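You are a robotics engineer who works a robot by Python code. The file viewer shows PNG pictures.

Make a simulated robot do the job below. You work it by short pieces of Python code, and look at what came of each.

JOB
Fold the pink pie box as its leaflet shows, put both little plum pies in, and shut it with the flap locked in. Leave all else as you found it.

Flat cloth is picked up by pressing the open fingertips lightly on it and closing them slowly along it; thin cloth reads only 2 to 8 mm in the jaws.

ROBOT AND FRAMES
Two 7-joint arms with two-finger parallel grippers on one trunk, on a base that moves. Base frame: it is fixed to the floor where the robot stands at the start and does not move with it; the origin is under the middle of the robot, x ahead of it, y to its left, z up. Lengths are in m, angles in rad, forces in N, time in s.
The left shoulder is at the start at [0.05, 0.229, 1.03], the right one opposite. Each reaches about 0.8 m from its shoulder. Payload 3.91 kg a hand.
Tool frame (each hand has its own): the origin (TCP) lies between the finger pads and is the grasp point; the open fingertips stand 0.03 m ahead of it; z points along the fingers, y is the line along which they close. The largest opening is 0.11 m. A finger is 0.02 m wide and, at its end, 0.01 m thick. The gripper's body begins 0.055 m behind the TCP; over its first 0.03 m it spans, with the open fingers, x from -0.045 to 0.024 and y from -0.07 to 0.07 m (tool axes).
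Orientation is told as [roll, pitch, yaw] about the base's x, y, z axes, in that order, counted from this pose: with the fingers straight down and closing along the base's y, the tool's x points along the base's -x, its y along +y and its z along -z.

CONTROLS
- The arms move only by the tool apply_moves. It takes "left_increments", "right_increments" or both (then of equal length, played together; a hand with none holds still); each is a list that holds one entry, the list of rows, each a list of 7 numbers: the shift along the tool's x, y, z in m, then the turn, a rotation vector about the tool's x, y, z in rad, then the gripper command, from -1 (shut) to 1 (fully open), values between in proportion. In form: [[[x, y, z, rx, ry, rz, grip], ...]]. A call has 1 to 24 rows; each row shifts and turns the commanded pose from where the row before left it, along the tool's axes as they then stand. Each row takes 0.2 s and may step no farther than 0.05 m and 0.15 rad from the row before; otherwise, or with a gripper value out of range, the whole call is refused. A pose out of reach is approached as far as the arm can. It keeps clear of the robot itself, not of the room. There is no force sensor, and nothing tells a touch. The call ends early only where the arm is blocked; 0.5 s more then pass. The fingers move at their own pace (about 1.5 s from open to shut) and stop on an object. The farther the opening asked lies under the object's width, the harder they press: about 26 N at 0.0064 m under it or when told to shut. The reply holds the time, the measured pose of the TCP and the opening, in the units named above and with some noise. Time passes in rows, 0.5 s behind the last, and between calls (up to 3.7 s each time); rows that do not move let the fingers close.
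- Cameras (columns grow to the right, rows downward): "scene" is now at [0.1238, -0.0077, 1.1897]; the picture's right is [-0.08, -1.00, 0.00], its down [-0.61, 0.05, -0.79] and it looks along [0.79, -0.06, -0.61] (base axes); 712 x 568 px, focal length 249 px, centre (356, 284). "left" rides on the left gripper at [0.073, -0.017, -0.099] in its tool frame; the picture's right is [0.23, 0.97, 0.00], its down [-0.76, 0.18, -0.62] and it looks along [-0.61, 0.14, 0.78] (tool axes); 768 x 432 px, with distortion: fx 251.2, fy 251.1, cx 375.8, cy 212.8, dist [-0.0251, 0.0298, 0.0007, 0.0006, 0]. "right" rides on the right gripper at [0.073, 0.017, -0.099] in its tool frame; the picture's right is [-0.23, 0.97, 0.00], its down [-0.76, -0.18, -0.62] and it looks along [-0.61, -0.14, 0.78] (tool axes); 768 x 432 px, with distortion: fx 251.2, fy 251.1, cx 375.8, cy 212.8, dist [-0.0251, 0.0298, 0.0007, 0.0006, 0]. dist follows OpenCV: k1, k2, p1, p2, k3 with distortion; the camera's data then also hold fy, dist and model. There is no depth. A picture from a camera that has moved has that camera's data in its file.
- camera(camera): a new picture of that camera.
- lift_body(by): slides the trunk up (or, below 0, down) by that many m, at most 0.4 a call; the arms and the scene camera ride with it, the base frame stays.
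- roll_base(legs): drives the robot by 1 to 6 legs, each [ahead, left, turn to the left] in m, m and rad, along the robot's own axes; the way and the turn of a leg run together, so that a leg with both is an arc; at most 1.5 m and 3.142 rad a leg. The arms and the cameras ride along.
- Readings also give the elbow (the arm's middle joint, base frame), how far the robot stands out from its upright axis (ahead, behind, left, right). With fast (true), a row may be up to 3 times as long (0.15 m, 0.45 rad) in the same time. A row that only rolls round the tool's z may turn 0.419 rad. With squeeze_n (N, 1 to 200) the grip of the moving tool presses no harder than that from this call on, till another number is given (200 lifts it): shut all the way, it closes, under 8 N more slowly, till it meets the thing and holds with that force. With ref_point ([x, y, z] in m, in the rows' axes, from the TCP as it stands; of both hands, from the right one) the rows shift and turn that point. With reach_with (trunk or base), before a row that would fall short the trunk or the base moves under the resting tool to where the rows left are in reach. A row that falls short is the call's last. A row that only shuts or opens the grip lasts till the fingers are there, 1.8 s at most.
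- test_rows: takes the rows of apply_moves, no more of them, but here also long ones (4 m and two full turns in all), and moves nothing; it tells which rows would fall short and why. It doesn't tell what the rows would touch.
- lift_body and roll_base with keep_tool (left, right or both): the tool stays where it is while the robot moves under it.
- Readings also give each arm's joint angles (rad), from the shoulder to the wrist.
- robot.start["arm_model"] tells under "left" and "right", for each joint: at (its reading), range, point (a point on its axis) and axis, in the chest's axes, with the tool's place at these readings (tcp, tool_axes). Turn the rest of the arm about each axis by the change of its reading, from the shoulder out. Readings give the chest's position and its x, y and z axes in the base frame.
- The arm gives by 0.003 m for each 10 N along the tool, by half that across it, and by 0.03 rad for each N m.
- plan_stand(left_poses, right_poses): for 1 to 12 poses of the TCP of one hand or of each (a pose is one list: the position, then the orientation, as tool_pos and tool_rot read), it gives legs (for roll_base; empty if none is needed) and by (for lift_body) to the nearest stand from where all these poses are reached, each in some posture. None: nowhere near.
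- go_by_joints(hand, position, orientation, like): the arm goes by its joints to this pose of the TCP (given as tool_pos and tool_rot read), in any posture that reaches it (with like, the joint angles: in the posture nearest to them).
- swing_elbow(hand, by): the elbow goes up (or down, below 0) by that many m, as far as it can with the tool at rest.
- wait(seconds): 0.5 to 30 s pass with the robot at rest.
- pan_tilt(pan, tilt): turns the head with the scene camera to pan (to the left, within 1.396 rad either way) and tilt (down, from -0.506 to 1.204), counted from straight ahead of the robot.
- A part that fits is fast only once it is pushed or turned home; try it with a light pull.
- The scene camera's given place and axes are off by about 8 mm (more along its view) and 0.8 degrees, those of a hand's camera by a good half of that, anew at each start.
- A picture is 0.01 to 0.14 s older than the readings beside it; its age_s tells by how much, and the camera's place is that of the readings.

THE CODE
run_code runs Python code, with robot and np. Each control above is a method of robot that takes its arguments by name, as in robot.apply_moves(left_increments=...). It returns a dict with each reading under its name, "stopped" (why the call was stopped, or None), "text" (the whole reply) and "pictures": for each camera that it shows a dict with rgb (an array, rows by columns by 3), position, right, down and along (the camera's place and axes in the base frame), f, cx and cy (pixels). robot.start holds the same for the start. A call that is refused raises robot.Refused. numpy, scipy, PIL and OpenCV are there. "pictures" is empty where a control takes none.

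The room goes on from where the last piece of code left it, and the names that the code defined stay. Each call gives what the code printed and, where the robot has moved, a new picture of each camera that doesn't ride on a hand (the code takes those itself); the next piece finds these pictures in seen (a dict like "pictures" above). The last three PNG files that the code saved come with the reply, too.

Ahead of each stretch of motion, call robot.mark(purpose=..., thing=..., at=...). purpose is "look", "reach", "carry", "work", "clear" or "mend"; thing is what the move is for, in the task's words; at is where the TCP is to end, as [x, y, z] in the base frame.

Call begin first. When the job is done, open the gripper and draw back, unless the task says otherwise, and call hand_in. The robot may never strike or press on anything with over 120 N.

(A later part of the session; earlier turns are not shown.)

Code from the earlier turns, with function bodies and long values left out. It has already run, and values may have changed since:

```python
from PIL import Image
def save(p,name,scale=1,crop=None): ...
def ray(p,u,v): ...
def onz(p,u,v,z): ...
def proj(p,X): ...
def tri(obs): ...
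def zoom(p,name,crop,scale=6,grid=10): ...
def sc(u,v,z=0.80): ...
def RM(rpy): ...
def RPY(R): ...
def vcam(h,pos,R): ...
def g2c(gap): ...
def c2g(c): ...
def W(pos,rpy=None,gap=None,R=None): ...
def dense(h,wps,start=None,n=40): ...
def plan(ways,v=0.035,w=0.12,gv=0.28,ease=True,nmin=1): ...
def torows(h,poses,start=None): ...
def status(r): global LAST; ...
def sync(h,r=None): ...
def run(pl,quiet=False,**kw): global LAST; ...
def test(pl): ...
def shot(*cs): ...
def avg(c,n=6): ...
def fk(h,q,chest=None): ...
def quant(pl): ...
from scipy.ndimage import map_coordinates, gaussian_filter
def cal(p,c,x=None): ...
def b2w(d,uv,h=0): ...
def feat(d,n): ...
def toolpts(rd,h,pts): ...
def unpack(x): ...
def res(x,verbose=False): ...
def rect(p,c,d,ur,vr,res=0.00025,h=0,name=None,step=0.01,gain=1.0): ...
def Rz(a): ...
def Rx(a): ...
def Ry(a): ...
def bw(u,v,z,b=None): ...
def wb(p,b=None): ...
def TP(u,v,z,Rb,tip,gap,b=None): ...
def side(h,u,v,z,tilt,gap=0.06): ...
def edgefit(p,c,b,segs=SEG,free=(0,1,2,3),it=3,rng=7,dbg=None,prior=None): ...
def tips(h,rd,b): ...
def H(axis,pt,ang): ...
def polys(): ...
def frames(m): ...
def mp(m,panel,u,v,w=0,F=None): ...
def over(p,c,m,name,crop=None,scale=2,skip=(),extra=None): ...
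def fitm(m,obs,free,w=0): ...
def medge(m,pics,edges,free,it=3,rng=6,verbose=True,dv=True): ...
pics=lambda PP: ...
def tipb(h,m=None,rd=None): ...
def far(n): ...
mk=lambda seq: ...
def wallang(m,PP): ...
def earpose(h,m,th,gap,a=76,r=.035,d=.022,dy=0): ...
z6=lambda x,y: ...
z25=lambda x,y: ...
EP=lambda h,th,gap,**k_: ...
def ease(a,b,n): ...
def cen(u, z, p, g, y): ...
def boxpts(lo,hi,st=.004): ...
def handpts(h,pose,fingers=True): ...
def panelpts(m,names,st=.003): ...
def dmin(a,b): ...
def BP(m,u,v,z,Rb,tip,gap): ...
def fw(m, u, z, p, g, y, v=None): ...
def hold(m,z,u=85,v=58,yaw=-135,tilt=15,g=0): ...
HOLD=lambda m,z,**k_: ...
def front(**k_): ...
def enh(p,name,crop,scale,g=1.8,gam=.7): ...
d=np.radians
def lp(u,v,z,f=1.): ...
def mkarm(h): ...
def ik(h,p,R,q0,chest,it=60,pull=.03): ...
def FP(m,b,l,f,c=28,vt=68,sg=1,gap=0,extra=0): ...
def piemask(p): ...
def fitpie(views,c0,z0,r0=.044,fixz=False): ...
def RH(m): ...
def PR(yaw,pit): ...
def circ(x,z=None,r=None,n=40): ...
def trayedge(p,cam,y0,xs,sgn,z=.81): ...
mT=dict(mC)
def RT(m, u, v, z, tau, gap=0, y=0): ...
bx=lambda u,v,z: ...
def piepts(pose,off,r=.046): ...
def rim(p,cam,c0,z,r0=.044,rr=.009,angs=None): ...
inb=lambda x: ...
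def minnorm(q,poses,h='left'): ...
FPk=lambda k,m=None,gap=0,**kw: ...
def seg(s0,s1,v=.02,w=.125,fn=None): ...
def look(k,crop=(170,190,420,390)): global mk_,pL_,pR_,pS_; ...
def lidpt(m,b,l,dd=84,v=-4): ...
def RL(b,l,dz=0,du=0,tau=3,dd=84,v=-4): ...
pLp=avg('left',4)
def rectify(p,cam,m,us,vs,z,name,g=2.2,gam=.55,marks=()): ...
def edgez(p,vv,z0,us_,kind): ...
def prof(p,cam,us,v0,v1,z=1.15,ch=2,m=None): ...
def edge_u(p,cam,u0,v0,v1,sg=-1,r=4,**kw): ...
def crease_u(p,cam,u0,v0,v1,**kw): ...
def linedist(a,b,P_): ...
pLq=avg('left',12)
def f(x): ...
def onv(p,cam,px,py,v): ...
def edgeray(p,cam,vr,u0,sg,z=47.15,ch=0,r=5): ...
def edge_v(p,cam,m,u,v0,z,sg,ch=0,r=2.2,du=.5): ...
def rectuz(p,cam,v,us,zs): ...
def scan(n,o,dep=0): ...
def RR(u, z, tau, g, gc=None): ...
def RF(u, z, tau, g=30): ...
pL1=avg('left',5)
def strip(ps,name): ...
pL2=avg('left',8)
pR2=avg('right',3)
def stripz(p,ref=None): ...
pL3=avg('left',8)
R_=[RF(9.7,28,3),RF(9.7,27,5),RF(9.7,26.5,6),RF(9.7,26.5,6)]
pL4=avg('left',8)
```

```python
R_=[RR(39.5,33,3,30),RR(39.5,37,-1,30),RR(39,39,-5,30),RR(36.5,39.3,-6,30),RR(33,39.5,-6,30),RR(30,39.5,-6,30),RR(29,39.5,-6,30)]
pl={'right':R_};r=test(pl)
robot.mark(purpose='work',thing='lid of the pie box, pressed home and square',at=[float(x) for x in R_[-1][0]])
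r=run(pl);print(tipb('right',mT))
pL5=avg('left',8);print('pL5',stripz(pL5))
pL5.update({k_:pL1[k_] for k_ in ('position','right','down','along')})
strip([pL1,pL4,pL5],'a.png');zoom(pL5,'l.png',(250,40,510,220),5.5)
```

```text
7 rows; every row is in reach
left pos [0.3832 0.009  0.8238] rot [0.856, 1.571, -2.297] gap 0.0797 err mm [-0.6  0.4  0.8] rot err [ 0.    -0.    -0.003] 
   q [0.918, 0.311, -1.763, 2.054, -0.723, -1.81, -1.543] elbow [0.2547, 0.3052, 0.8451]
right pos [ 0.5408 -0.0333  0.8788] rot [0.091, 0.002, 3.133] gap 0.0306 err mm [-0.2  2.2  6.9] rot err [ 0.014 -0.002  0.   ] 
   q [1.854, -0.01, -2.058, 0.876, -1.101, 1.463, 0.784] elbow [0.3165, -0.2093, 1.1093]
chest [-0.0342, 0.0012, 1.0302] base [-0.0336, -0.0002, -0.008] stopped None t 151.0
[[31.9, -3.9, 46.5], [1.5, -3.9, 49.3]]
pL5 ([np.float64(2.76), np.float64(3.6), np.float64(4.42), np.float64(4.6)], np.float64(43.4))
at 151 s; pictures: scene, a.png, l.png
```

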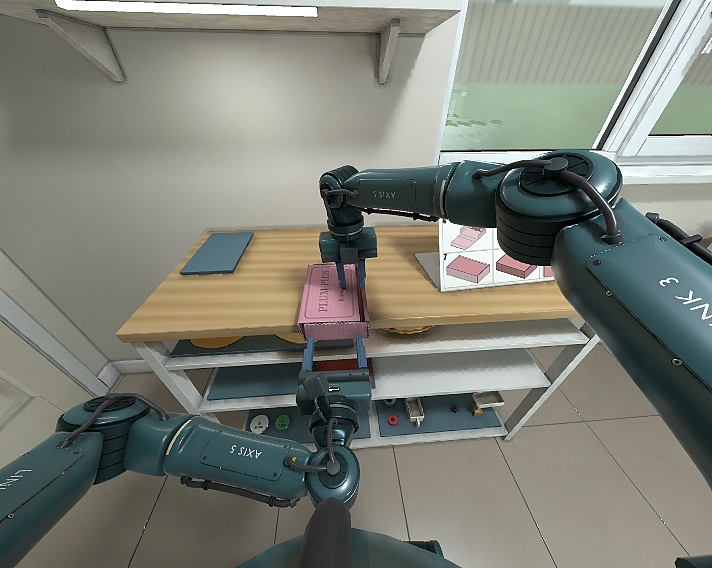

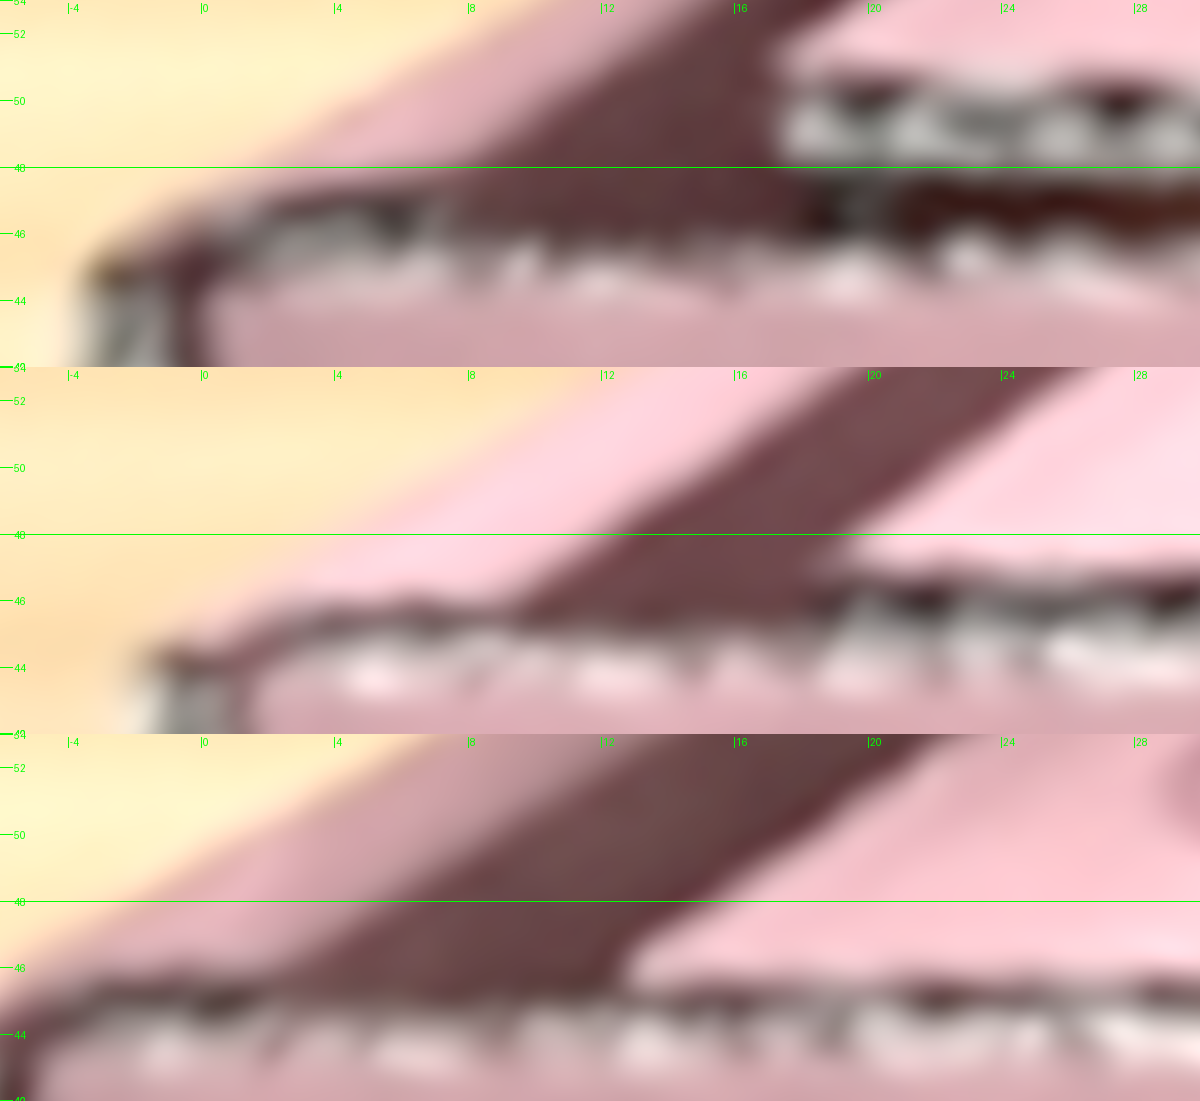

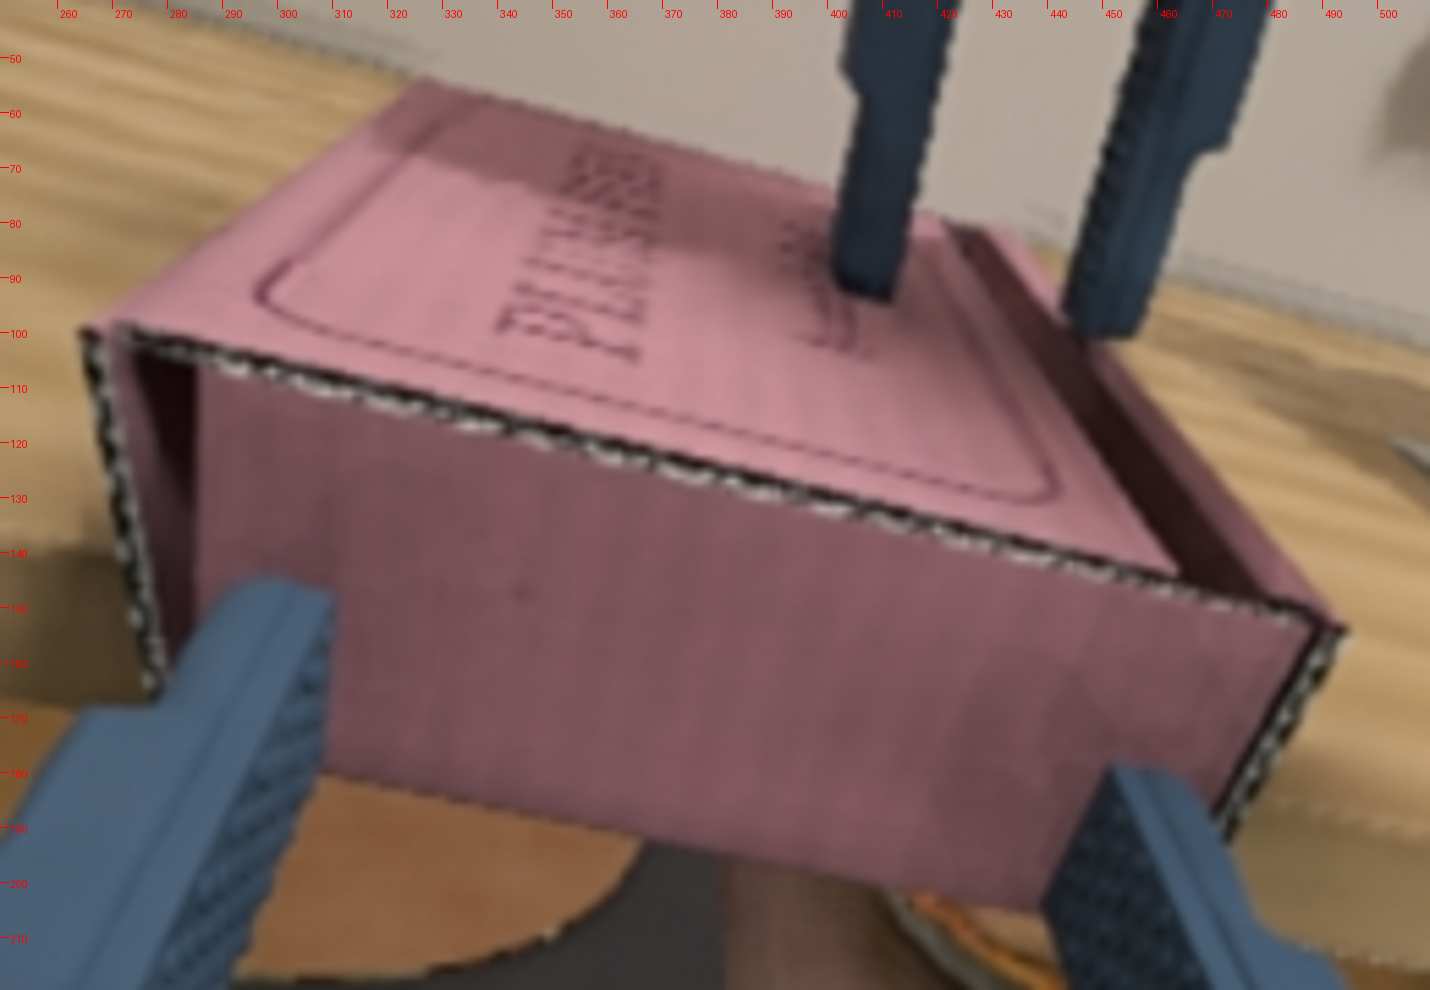

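```python
pR5=avg('right',5);pS5=avg('scene',4)
o,im=rectify(pR5,'right',mT,np.arange(-20,50,.06),np.arange(-115,10,.14),46.3,'b.png',g=1.6,gam=.6)
zoom(pS5,'s.png',(280,240,390,350),8)
ims=[rectuz(p,'left',103.5,np.arange(a,a+36,.03),np.arange(53,42,-.03)) for p,a in ((pL1,-6),(pL4,-6),(pL5,-13))]
big=Image.new('RGB',(ims[0].width,len(ims)*ims[0].height))
for i,im in enumerate(ims): big.paste(im,(0,i*im.height))
big.save('a.png')
```

```text
at 151 s; pictures: b.png, s.png, a.png
```

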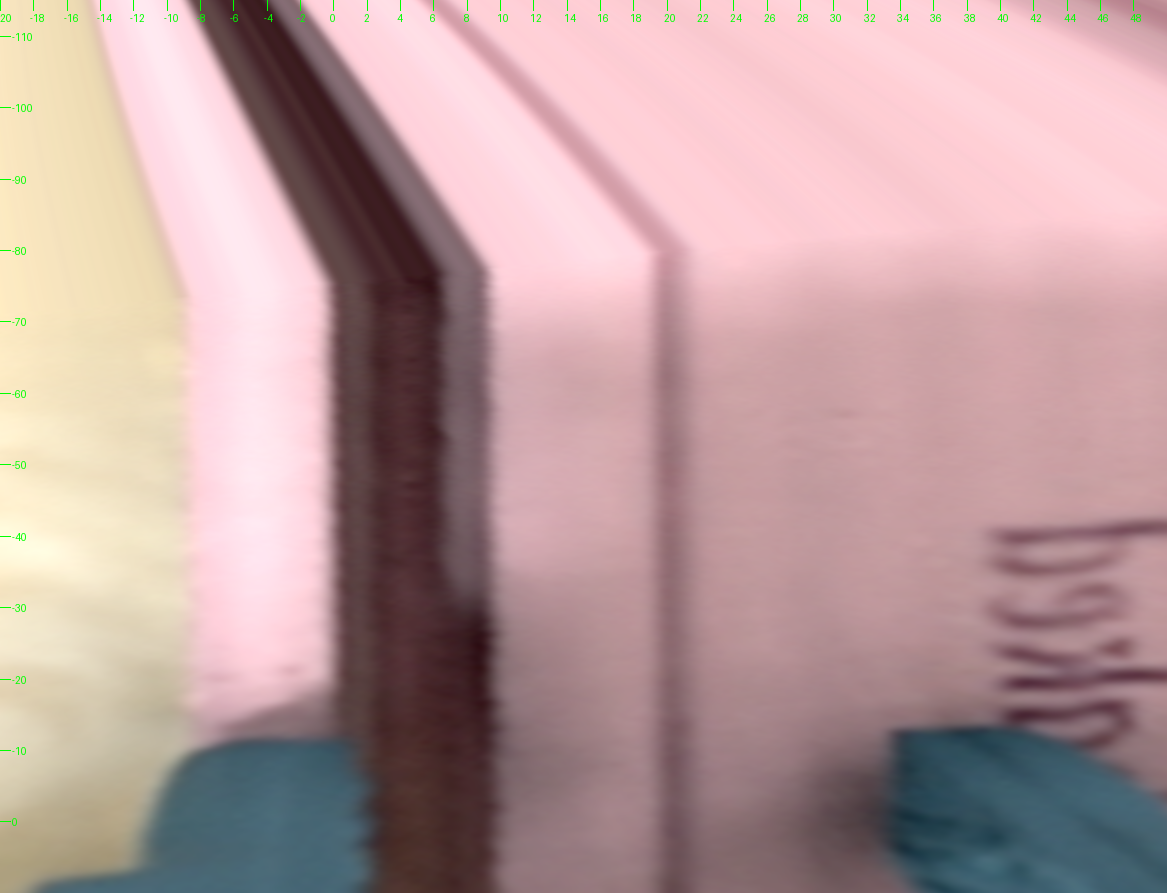

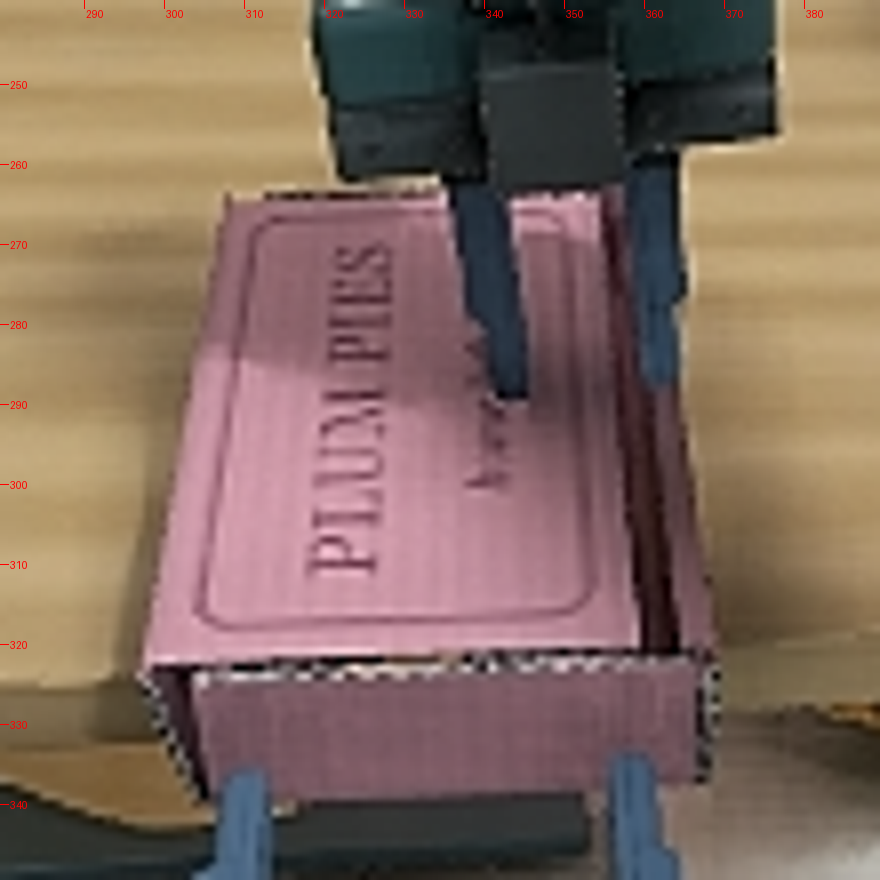

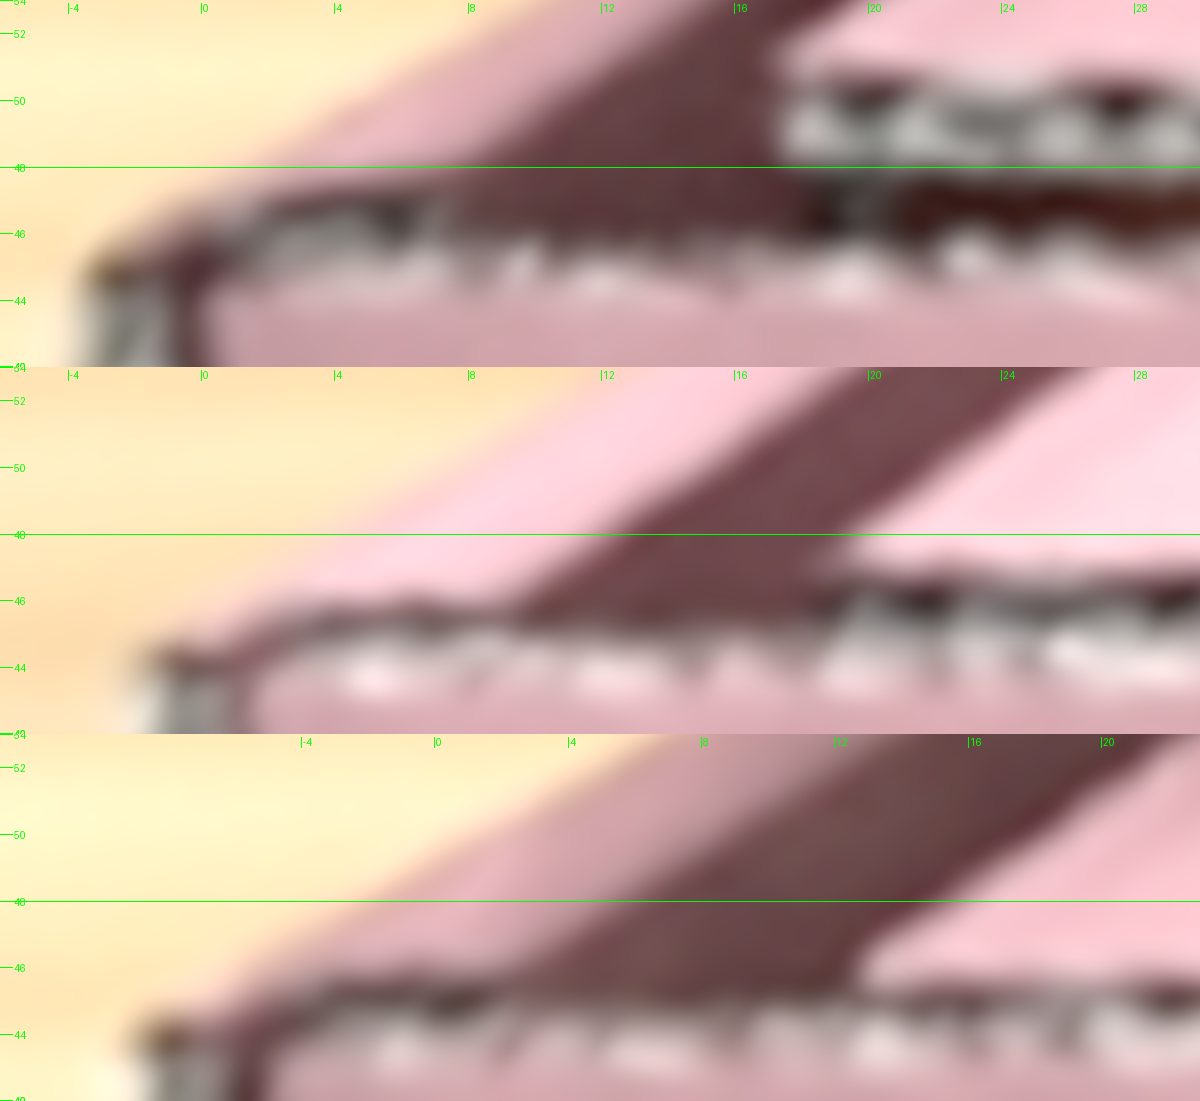

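```python
R_=[RR(31,40.5,-6,33,36),RR(31.2,41,-6,39,41.5),RR(31.2,41,-5,45,47),RR(31.2,41,-1,47),RR(31.2,40.5,4,47),RR(31.2,40,8,47)]
def RC(ga,gc,z=39.5,tau=8):  # front pad stays at the wall's outer face
    return RR(-9.6+ga*np.cos(d(tau)),z,tau,ga,gc)
R_+=[RC(42,41),RC(38,35.5),RC(34.5,30),RC(33,30),RC(32.5,30)]
pl={'right':R_};r=test(pl)
robot.mark(purpose='work',thing='lid of the pie box, pressed home and square',at=[float(x) for x in R_[-1][0]])
r=run(pl);print(tipb('right',mT))
pL6=avg('left',6);pR6=avg('right',4)
pL6.update({k_:pL1[k_] for k_ in ('position','right','down','along')})
o,im=rectify(pR6,'right',mT,np.arange(-24,46,.06),np.arange(-70,10,.14),46.3,'b.png',g=1.6,gam=.6)
zoom(pL6,'l.png',(250,40,510,220),5.5)
```

```text
11 rows; every row is in reach
left pos [0.3833 0.0089 0.8235] rot [0.391, 1.57, -2.759] gap 0.0797 err mm [-0.5  0.3  0.5] rot err [-0.     0.001  0.   ] 
   q [0.918, 0.311, -1.763, 2.054, -0.723, -1.81, -1.543] elbow [0.2547, 0.3052, 0.8451]
right pos [ 0.5424 -0.0483  0.8739] rot [-0.15, 0.001, 3.136] gap 0.032 err mm [1.6 2.1 6. ] rot err [ 0.01  -0.001  0.003] 
   q [1.831, 0.188, -1.974, 1.042, -1.056, 1.306, 0.747] elbow [0.3146, -0.2696, 1.1028]
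chest [-0.0341, 0.0011, 1.0301] base [-0.0336, -0.0002, -0.008] stopped None t 153.4
[[24.8, -5.5, 45.6], [-6.9, -5.6, 40.8]]
at 153 s; pictures: scene, b.png, l.png
```

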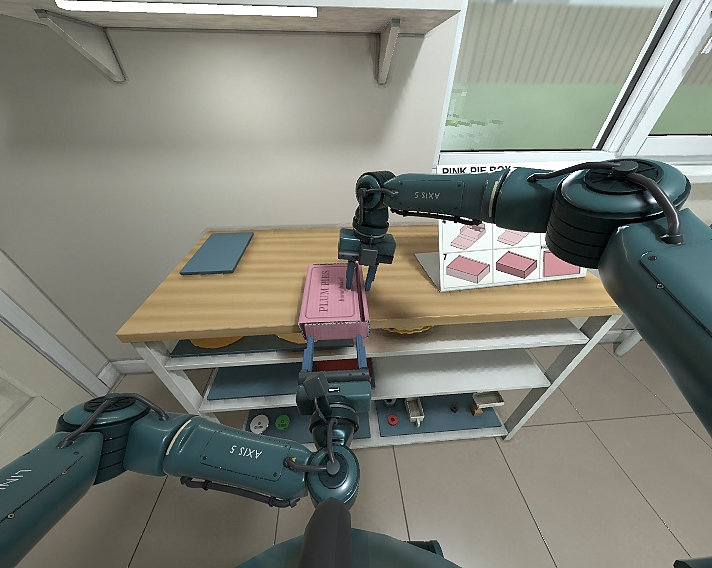

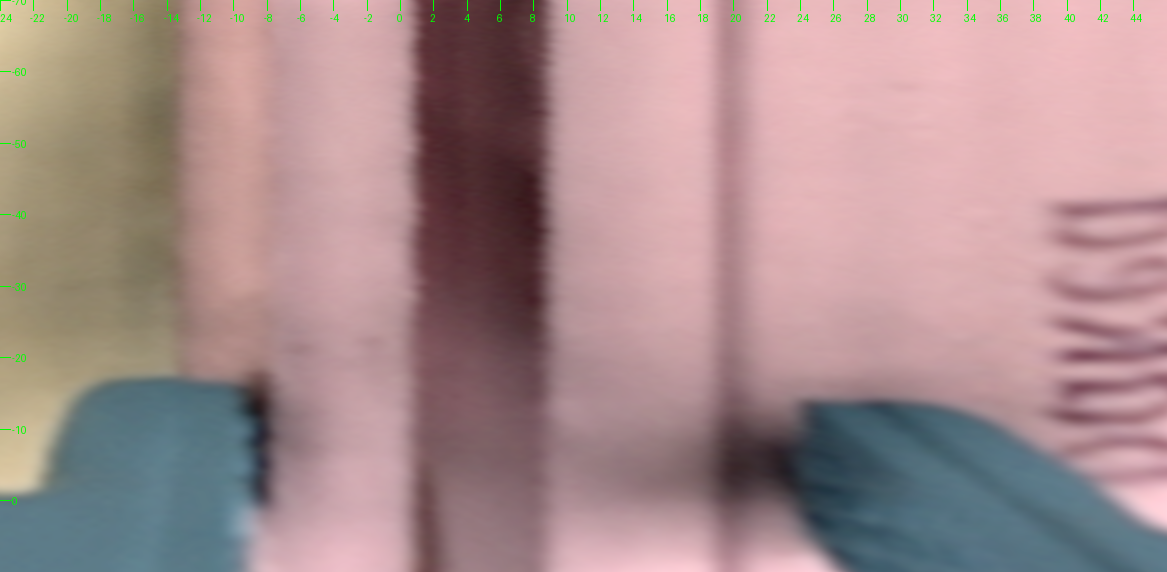

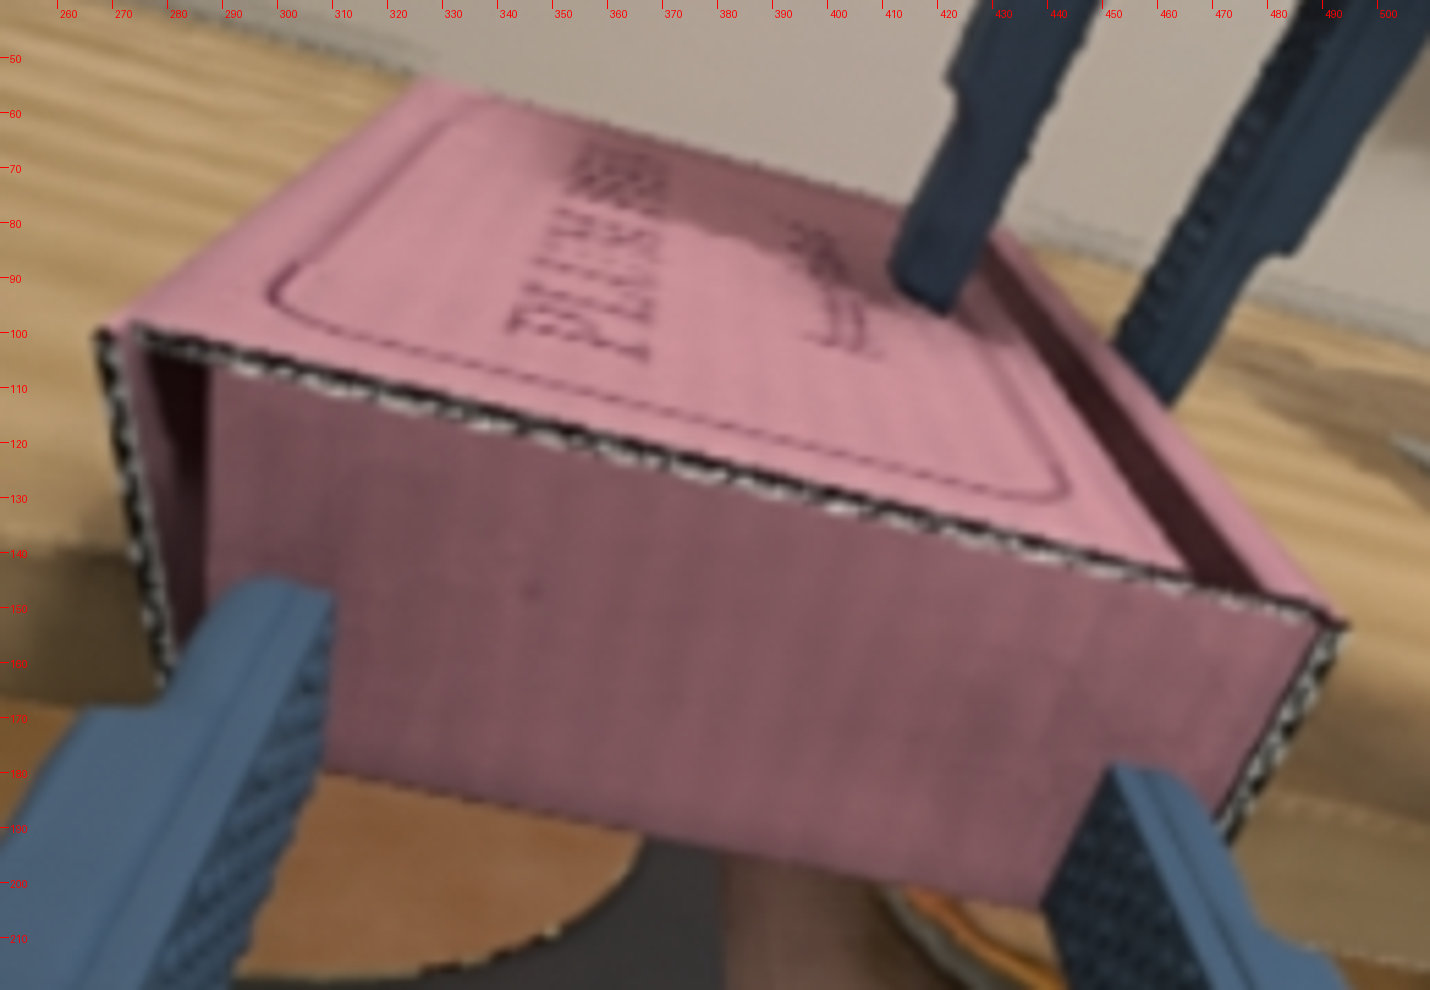

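```python
R_=[RR(24.5,41.5,8,35,37),RR(25.5,45,8,37),RR(25.5,50,8,37),RR(25.5,54,8,37),RR(25.5,55,8,37)]
robot.mark(purpose='clear',thing='lid of the pie box',at=[float(x) for x in R_[-1][0]])
r=run({'right':R_});print(tipb('right',mT))
pL7=avg('left',8);pR7=avg('right',4)
pL7.update({k_:pL1[k_] for k_ in ('position','right','down','along')})
o,im=rectify(pR7,'right',mT,np.arange(-24,46,.06),np.arange(-70,10,.14),46.3,'b.png',g=1.6,gam=.6)
zoom(pL7,'l.png',(250,40,510,220),5.5)
ims=[rectuz(p,'left',103.5,np.arange(a,a+36,.03),np.arange(53,42,-.03)) for p,a in ((pL5,-13),(pL6,-13),(pL7,-13))]
big=Image.new('RGB',(ims[0].width,len(ims)*ims[0].height))
for i,im in enumerate(ims): big.paste(im,(0,i*im.height))
big.save('a.png')
```

```text
left pos [0.3837 0.0087 0.8234] rot [0.126, 1.569, -3.025] gap 0.0797 err mm [-0.1  0.1  0.4] rot err [-0.     0.002 -0.001] 
   q [0.918, 0.311, -1.763, 2.054, -0.723, -1.81, -1.543] elbow [0.2547, 0.3052, 0.8451]
right pos [ 0.5416 -0.0474  0.8851] rot [-0.142, 0.0, 3.135] gap 0.037 err mm [0.8 2.3 2. ] rot err [ 0.002 -0.     0.002] 
   q [1.848, 0.185, -1.967, 1.037, -1.052, 1.328, 0.75] elbow [0.3141, -0.2658, 1.1045]
chest [-0.0343, 0.0011, 1.0304] base [-0.0336, -0.0002, -0.008] stopped None t 154.7
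[[27.9, -4.7, 57.0], [-8.7, -4.8, 51.8]]
at 155 s; pictures: scene, b.png, l.png, a.png
```

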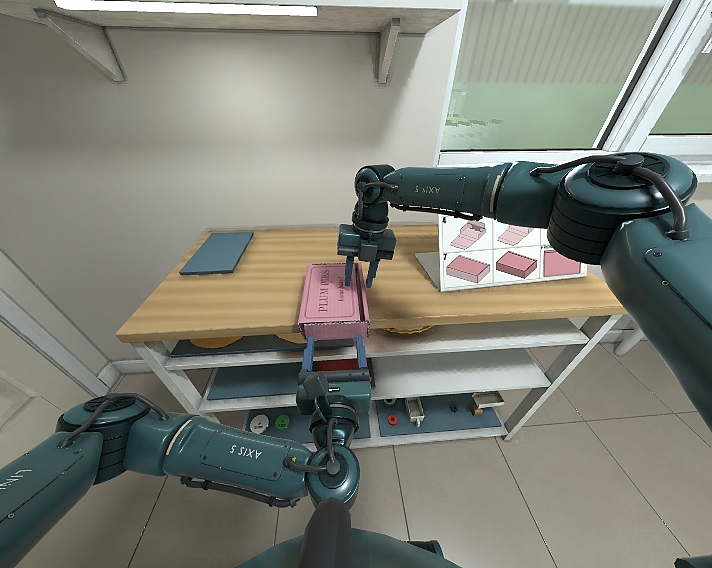

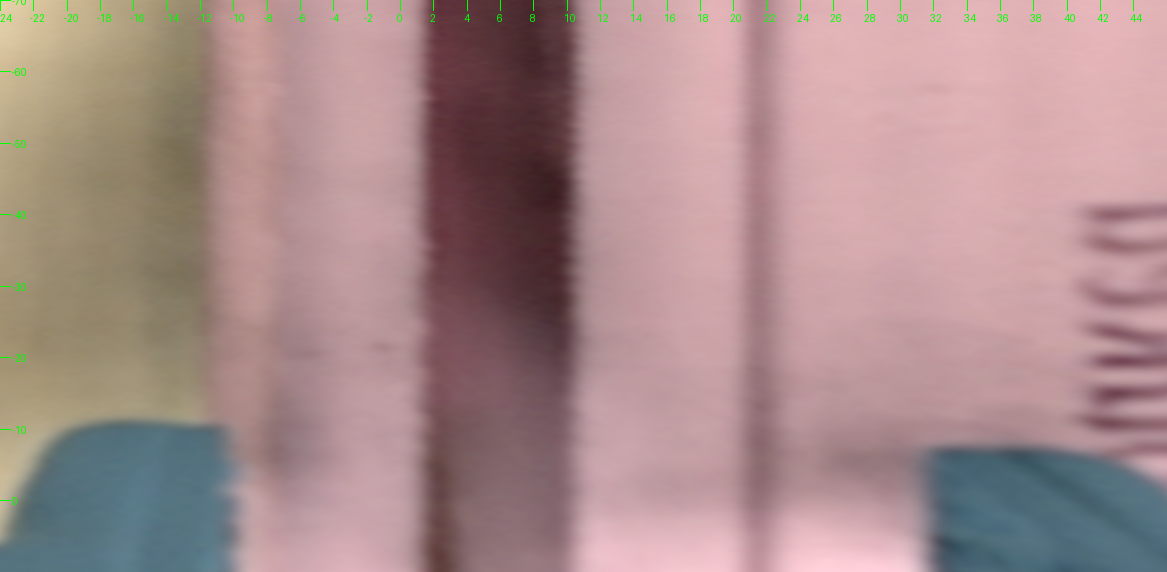

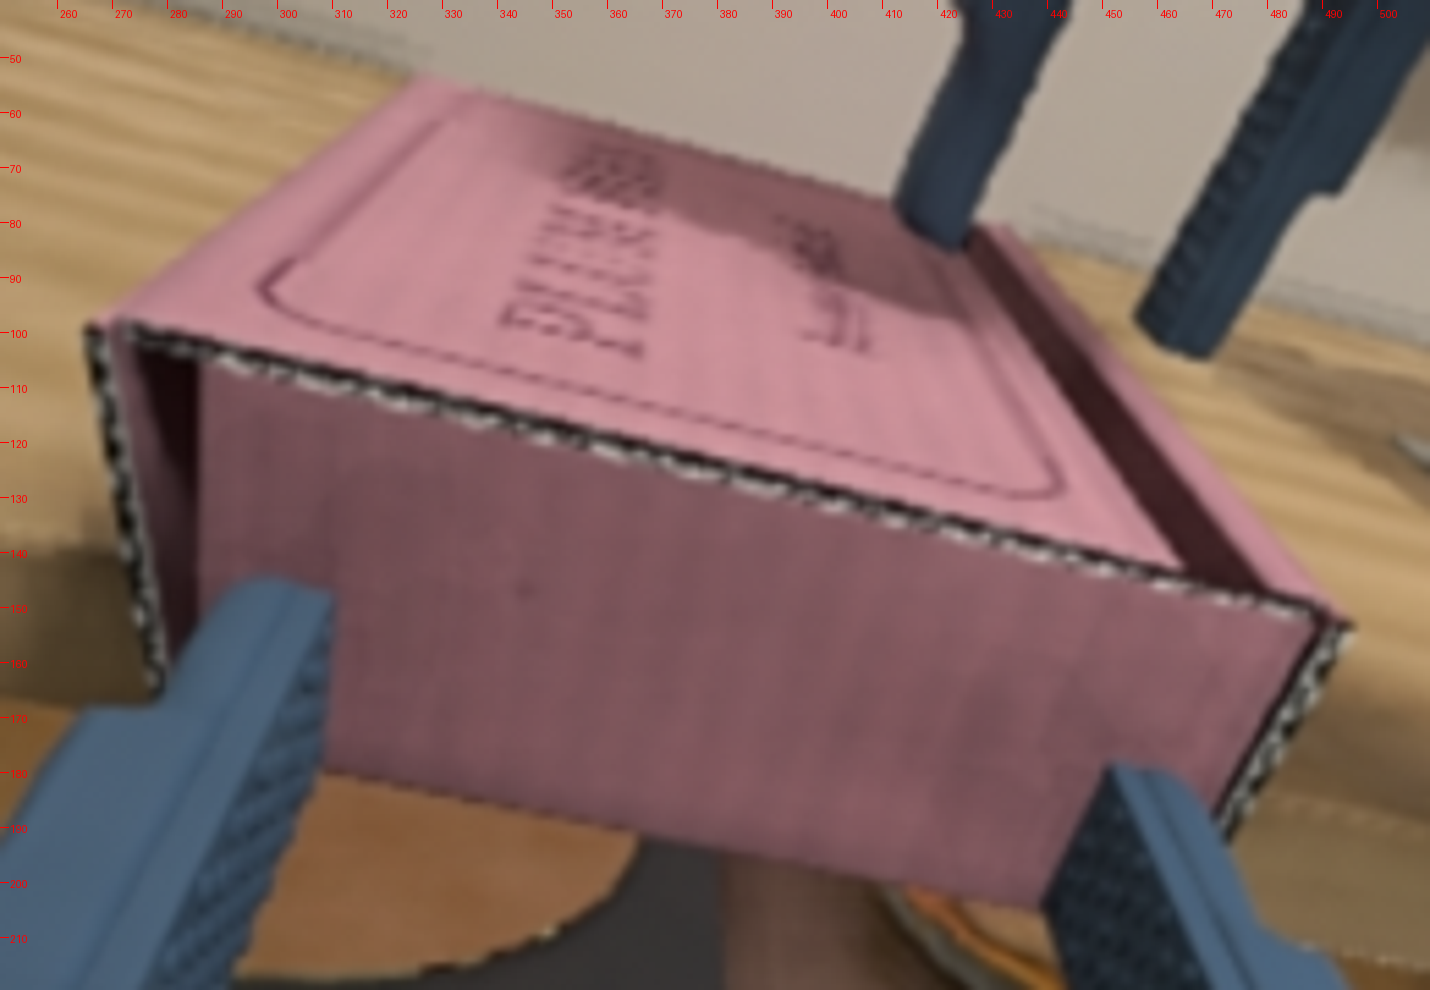

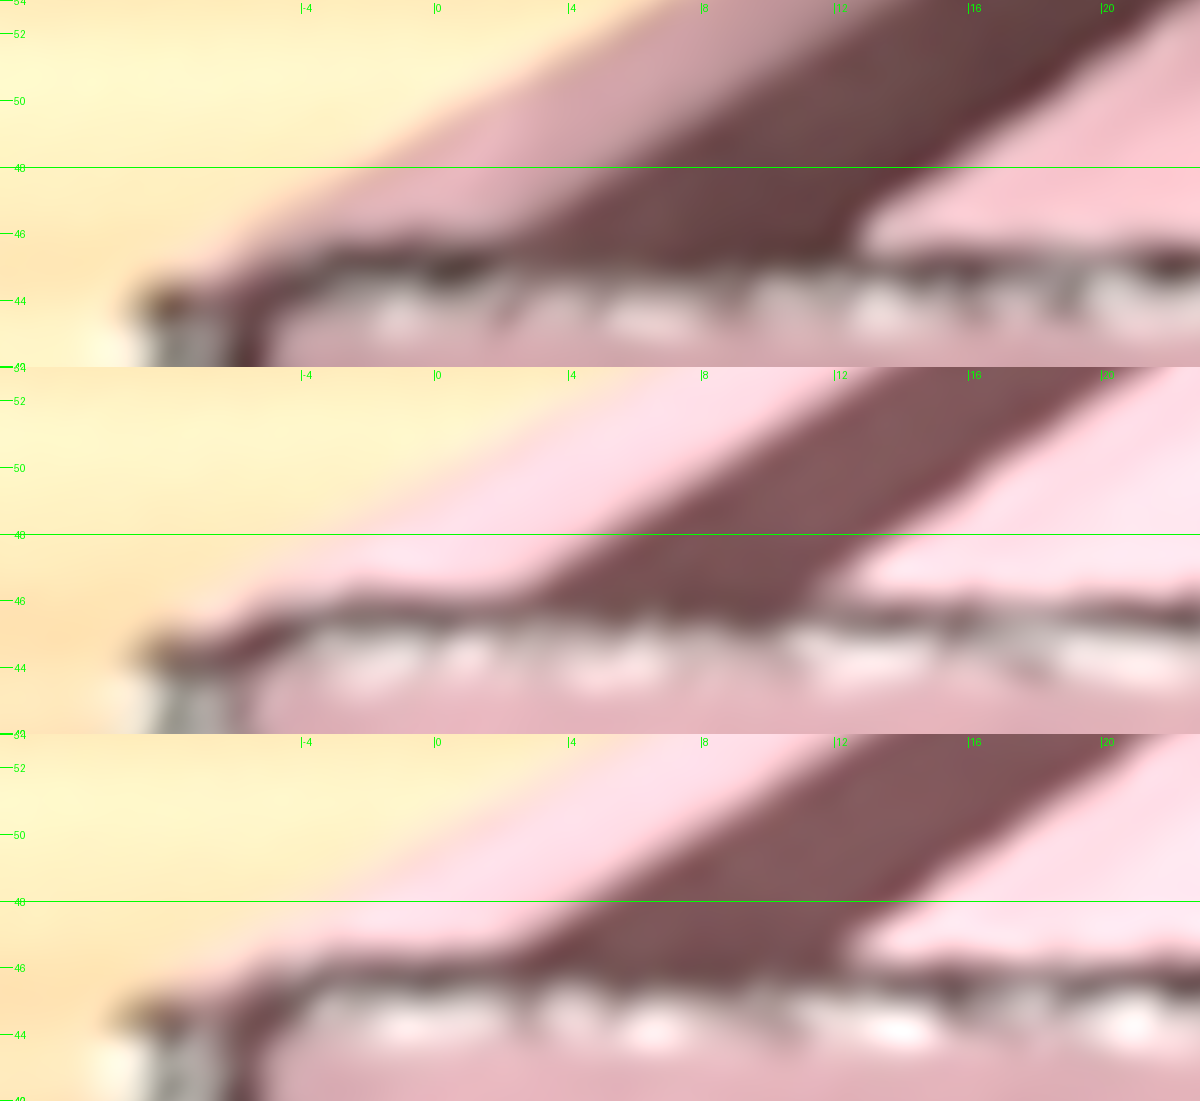

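```python
R_=[RR(30,52,8,43,46),RR(32.5,46,8,46),RR(32.5,40,8,46),RR(32.5,34,8,46),RR(32.5,31,8,46)]
R_+=[RC(42,39.5,31),RC(39.5,34,31),RC(36.5,28.5,31),RC(34.5,28.5,31),RC(34,28.5,31)]
pl={'right':R_};r=test(pl)
robot.mark(purpose='mend',thing='lid of the pie box, drawn square',at=[float(x) for x in R_[-1][0]])
r=run(pl);print(tipb('right',mT))
pL8=avg('left',6);pR8=avg('right',4)
pL8.update({k_:pL1[k_] for k_ in ('position','right','down','along')})
o,im=rectify(pR8,'right',mT,np.arange(-24,46,.06),np.arange(-70,10,.14),46.3,'b.png',g=1.6,gam=.6)
zoom(pL8,'l.png',(250,40,510,220),5.5)
```

```text
10 rows; every row is in reach
left pos [0.3826 0.0092 0.8238] rot [3.044, 1.571, -0.107] gap 0.0797 err mm [-1.2  0.6  0.8] rot err [ 0.     0.    -0.001] 
   q [0.916, 0.312, -1.763, 2.053, -0.724, -1.81, -1.541] elbow [0.2534, 0.304, 0.8424]
right pos [ 0.5415 -0.0477  0.8747] rot [-0.169, 0.006, 3.131] gap 0.0358 err mm [ 0.7  2.  15.4] rot err [ 0.029 -0.006 -0.002] 
   q [1.822, 0.195, -1.962, 1.045, -1.059, 1.292, 0.749] elbow [0.3141, -0.2694, 1.0984]
chest [-0.0368, 0.0014, 1.0286] base [-0.0337, -0.0002, -0.008] stopped None t 156.8
[[27.7, -4.9, 47.1], [-7.6, -4.8, 41.1]]
at 158 s; pictures: scene, b.png, l.png
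```

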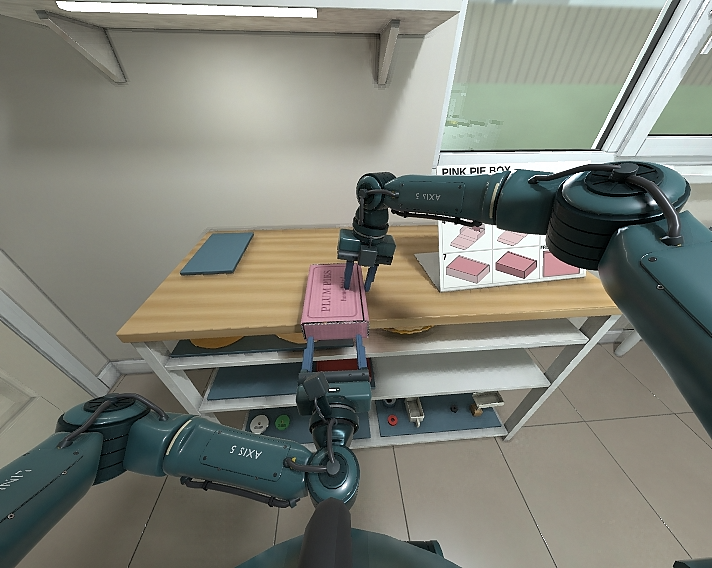

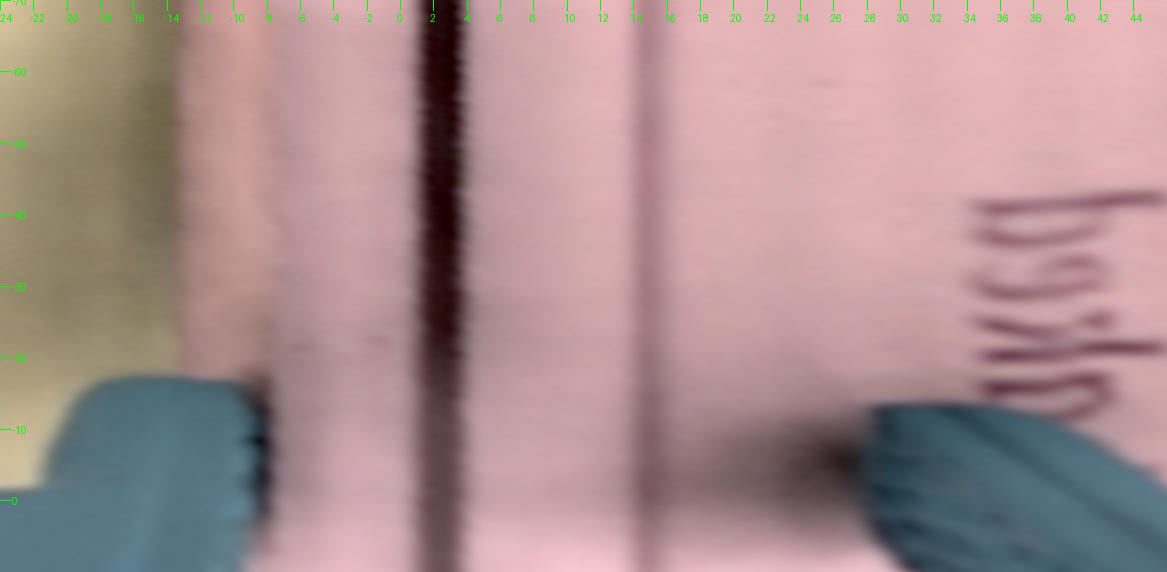

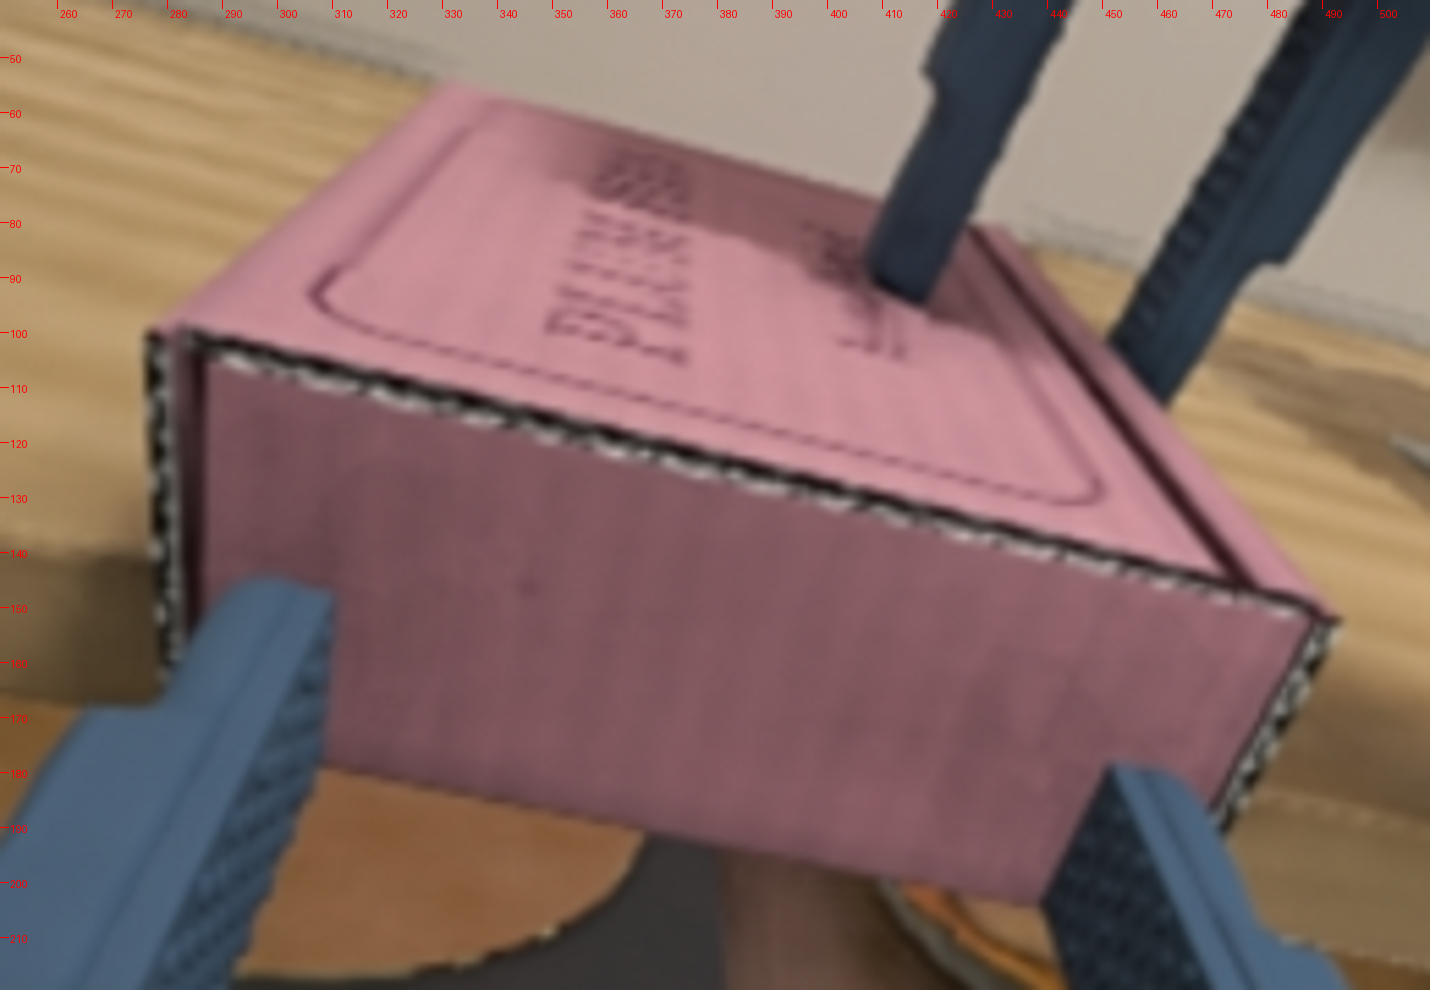

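```python
R_=[RC(33,28.5,34.5),RC(32,28.5,38.5),RC(30.5,28.5,42),RC(29,28.5,45),RR(21,50,8,34,34),RR(22,55,8,34,34),RR(22,57,8,34,34)]
robot.mark(purpose='clear',thing='lid of the pie box',at=[float(x) for x in R_[-1][0]])
r=run({'right':R_});print(tipb('right',mT))
pL9=avg('left',8);pR9=avg('right',4)
pL9.update({k_:pL1[k_] for k_ in ('position','right','down','along')})
o,im=rectify(pR9,'right',mT,np.arange(-24,46,.06),np.arange(-70,10,.14),46.3,'b.png',g=1.6,gam=.6)
zoom(pL9,'l.png',(250,40,510,220),5.5)
ims=[rectuz(p,'left',103.5,np.arange(a,a+36,.03),np.arange(53,42,-.03)) for p,a in ((pL7,-13),(pL8,-13),(pL9,-13))]
big=Image.new('RGB',(ims[0].width,len(ims)*ims[0].height))
for i,im in enumerate(ims): big.paste(im,(0,i*im.height))
big.save('a.png')
```

```text
left pos [0.384  0.0085 0.8227] rot [0.101, 1.568, -3.05] gap 0.0797 err mm [ 0.2 -0.1 -0.3] rot err [-0.     0.003 -0.001] 
   q [0.918, 0.312, -1.763, 2.054, -0.723, -1.81, -1.543] elbow [0.255, 0.3083, 0.845]
right pos [ 0.5409 -0.0505  0.8853] rot [-0.145, 0.002, 3.132] gap 0.0342 err mm [ 0.1  1.2 -0. ] rot err [ 0.005 -0.002 -0.001] 
   q [1.848, 0.19, -1.96, 1.04, -1.059, 1.333, 0.754] elbow [0.3123, -0.271, 1.108]
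chest [-0.0346, -0.0002, 1.0306] base [-0.0336, -0.0002, -0.008] stopped None t 159.5
[[23.5, -4.2, 57.1], [-10.4, -4.1, 52.1]]
at 160 s; pictures: scene, b.png, l.png, a.png
```

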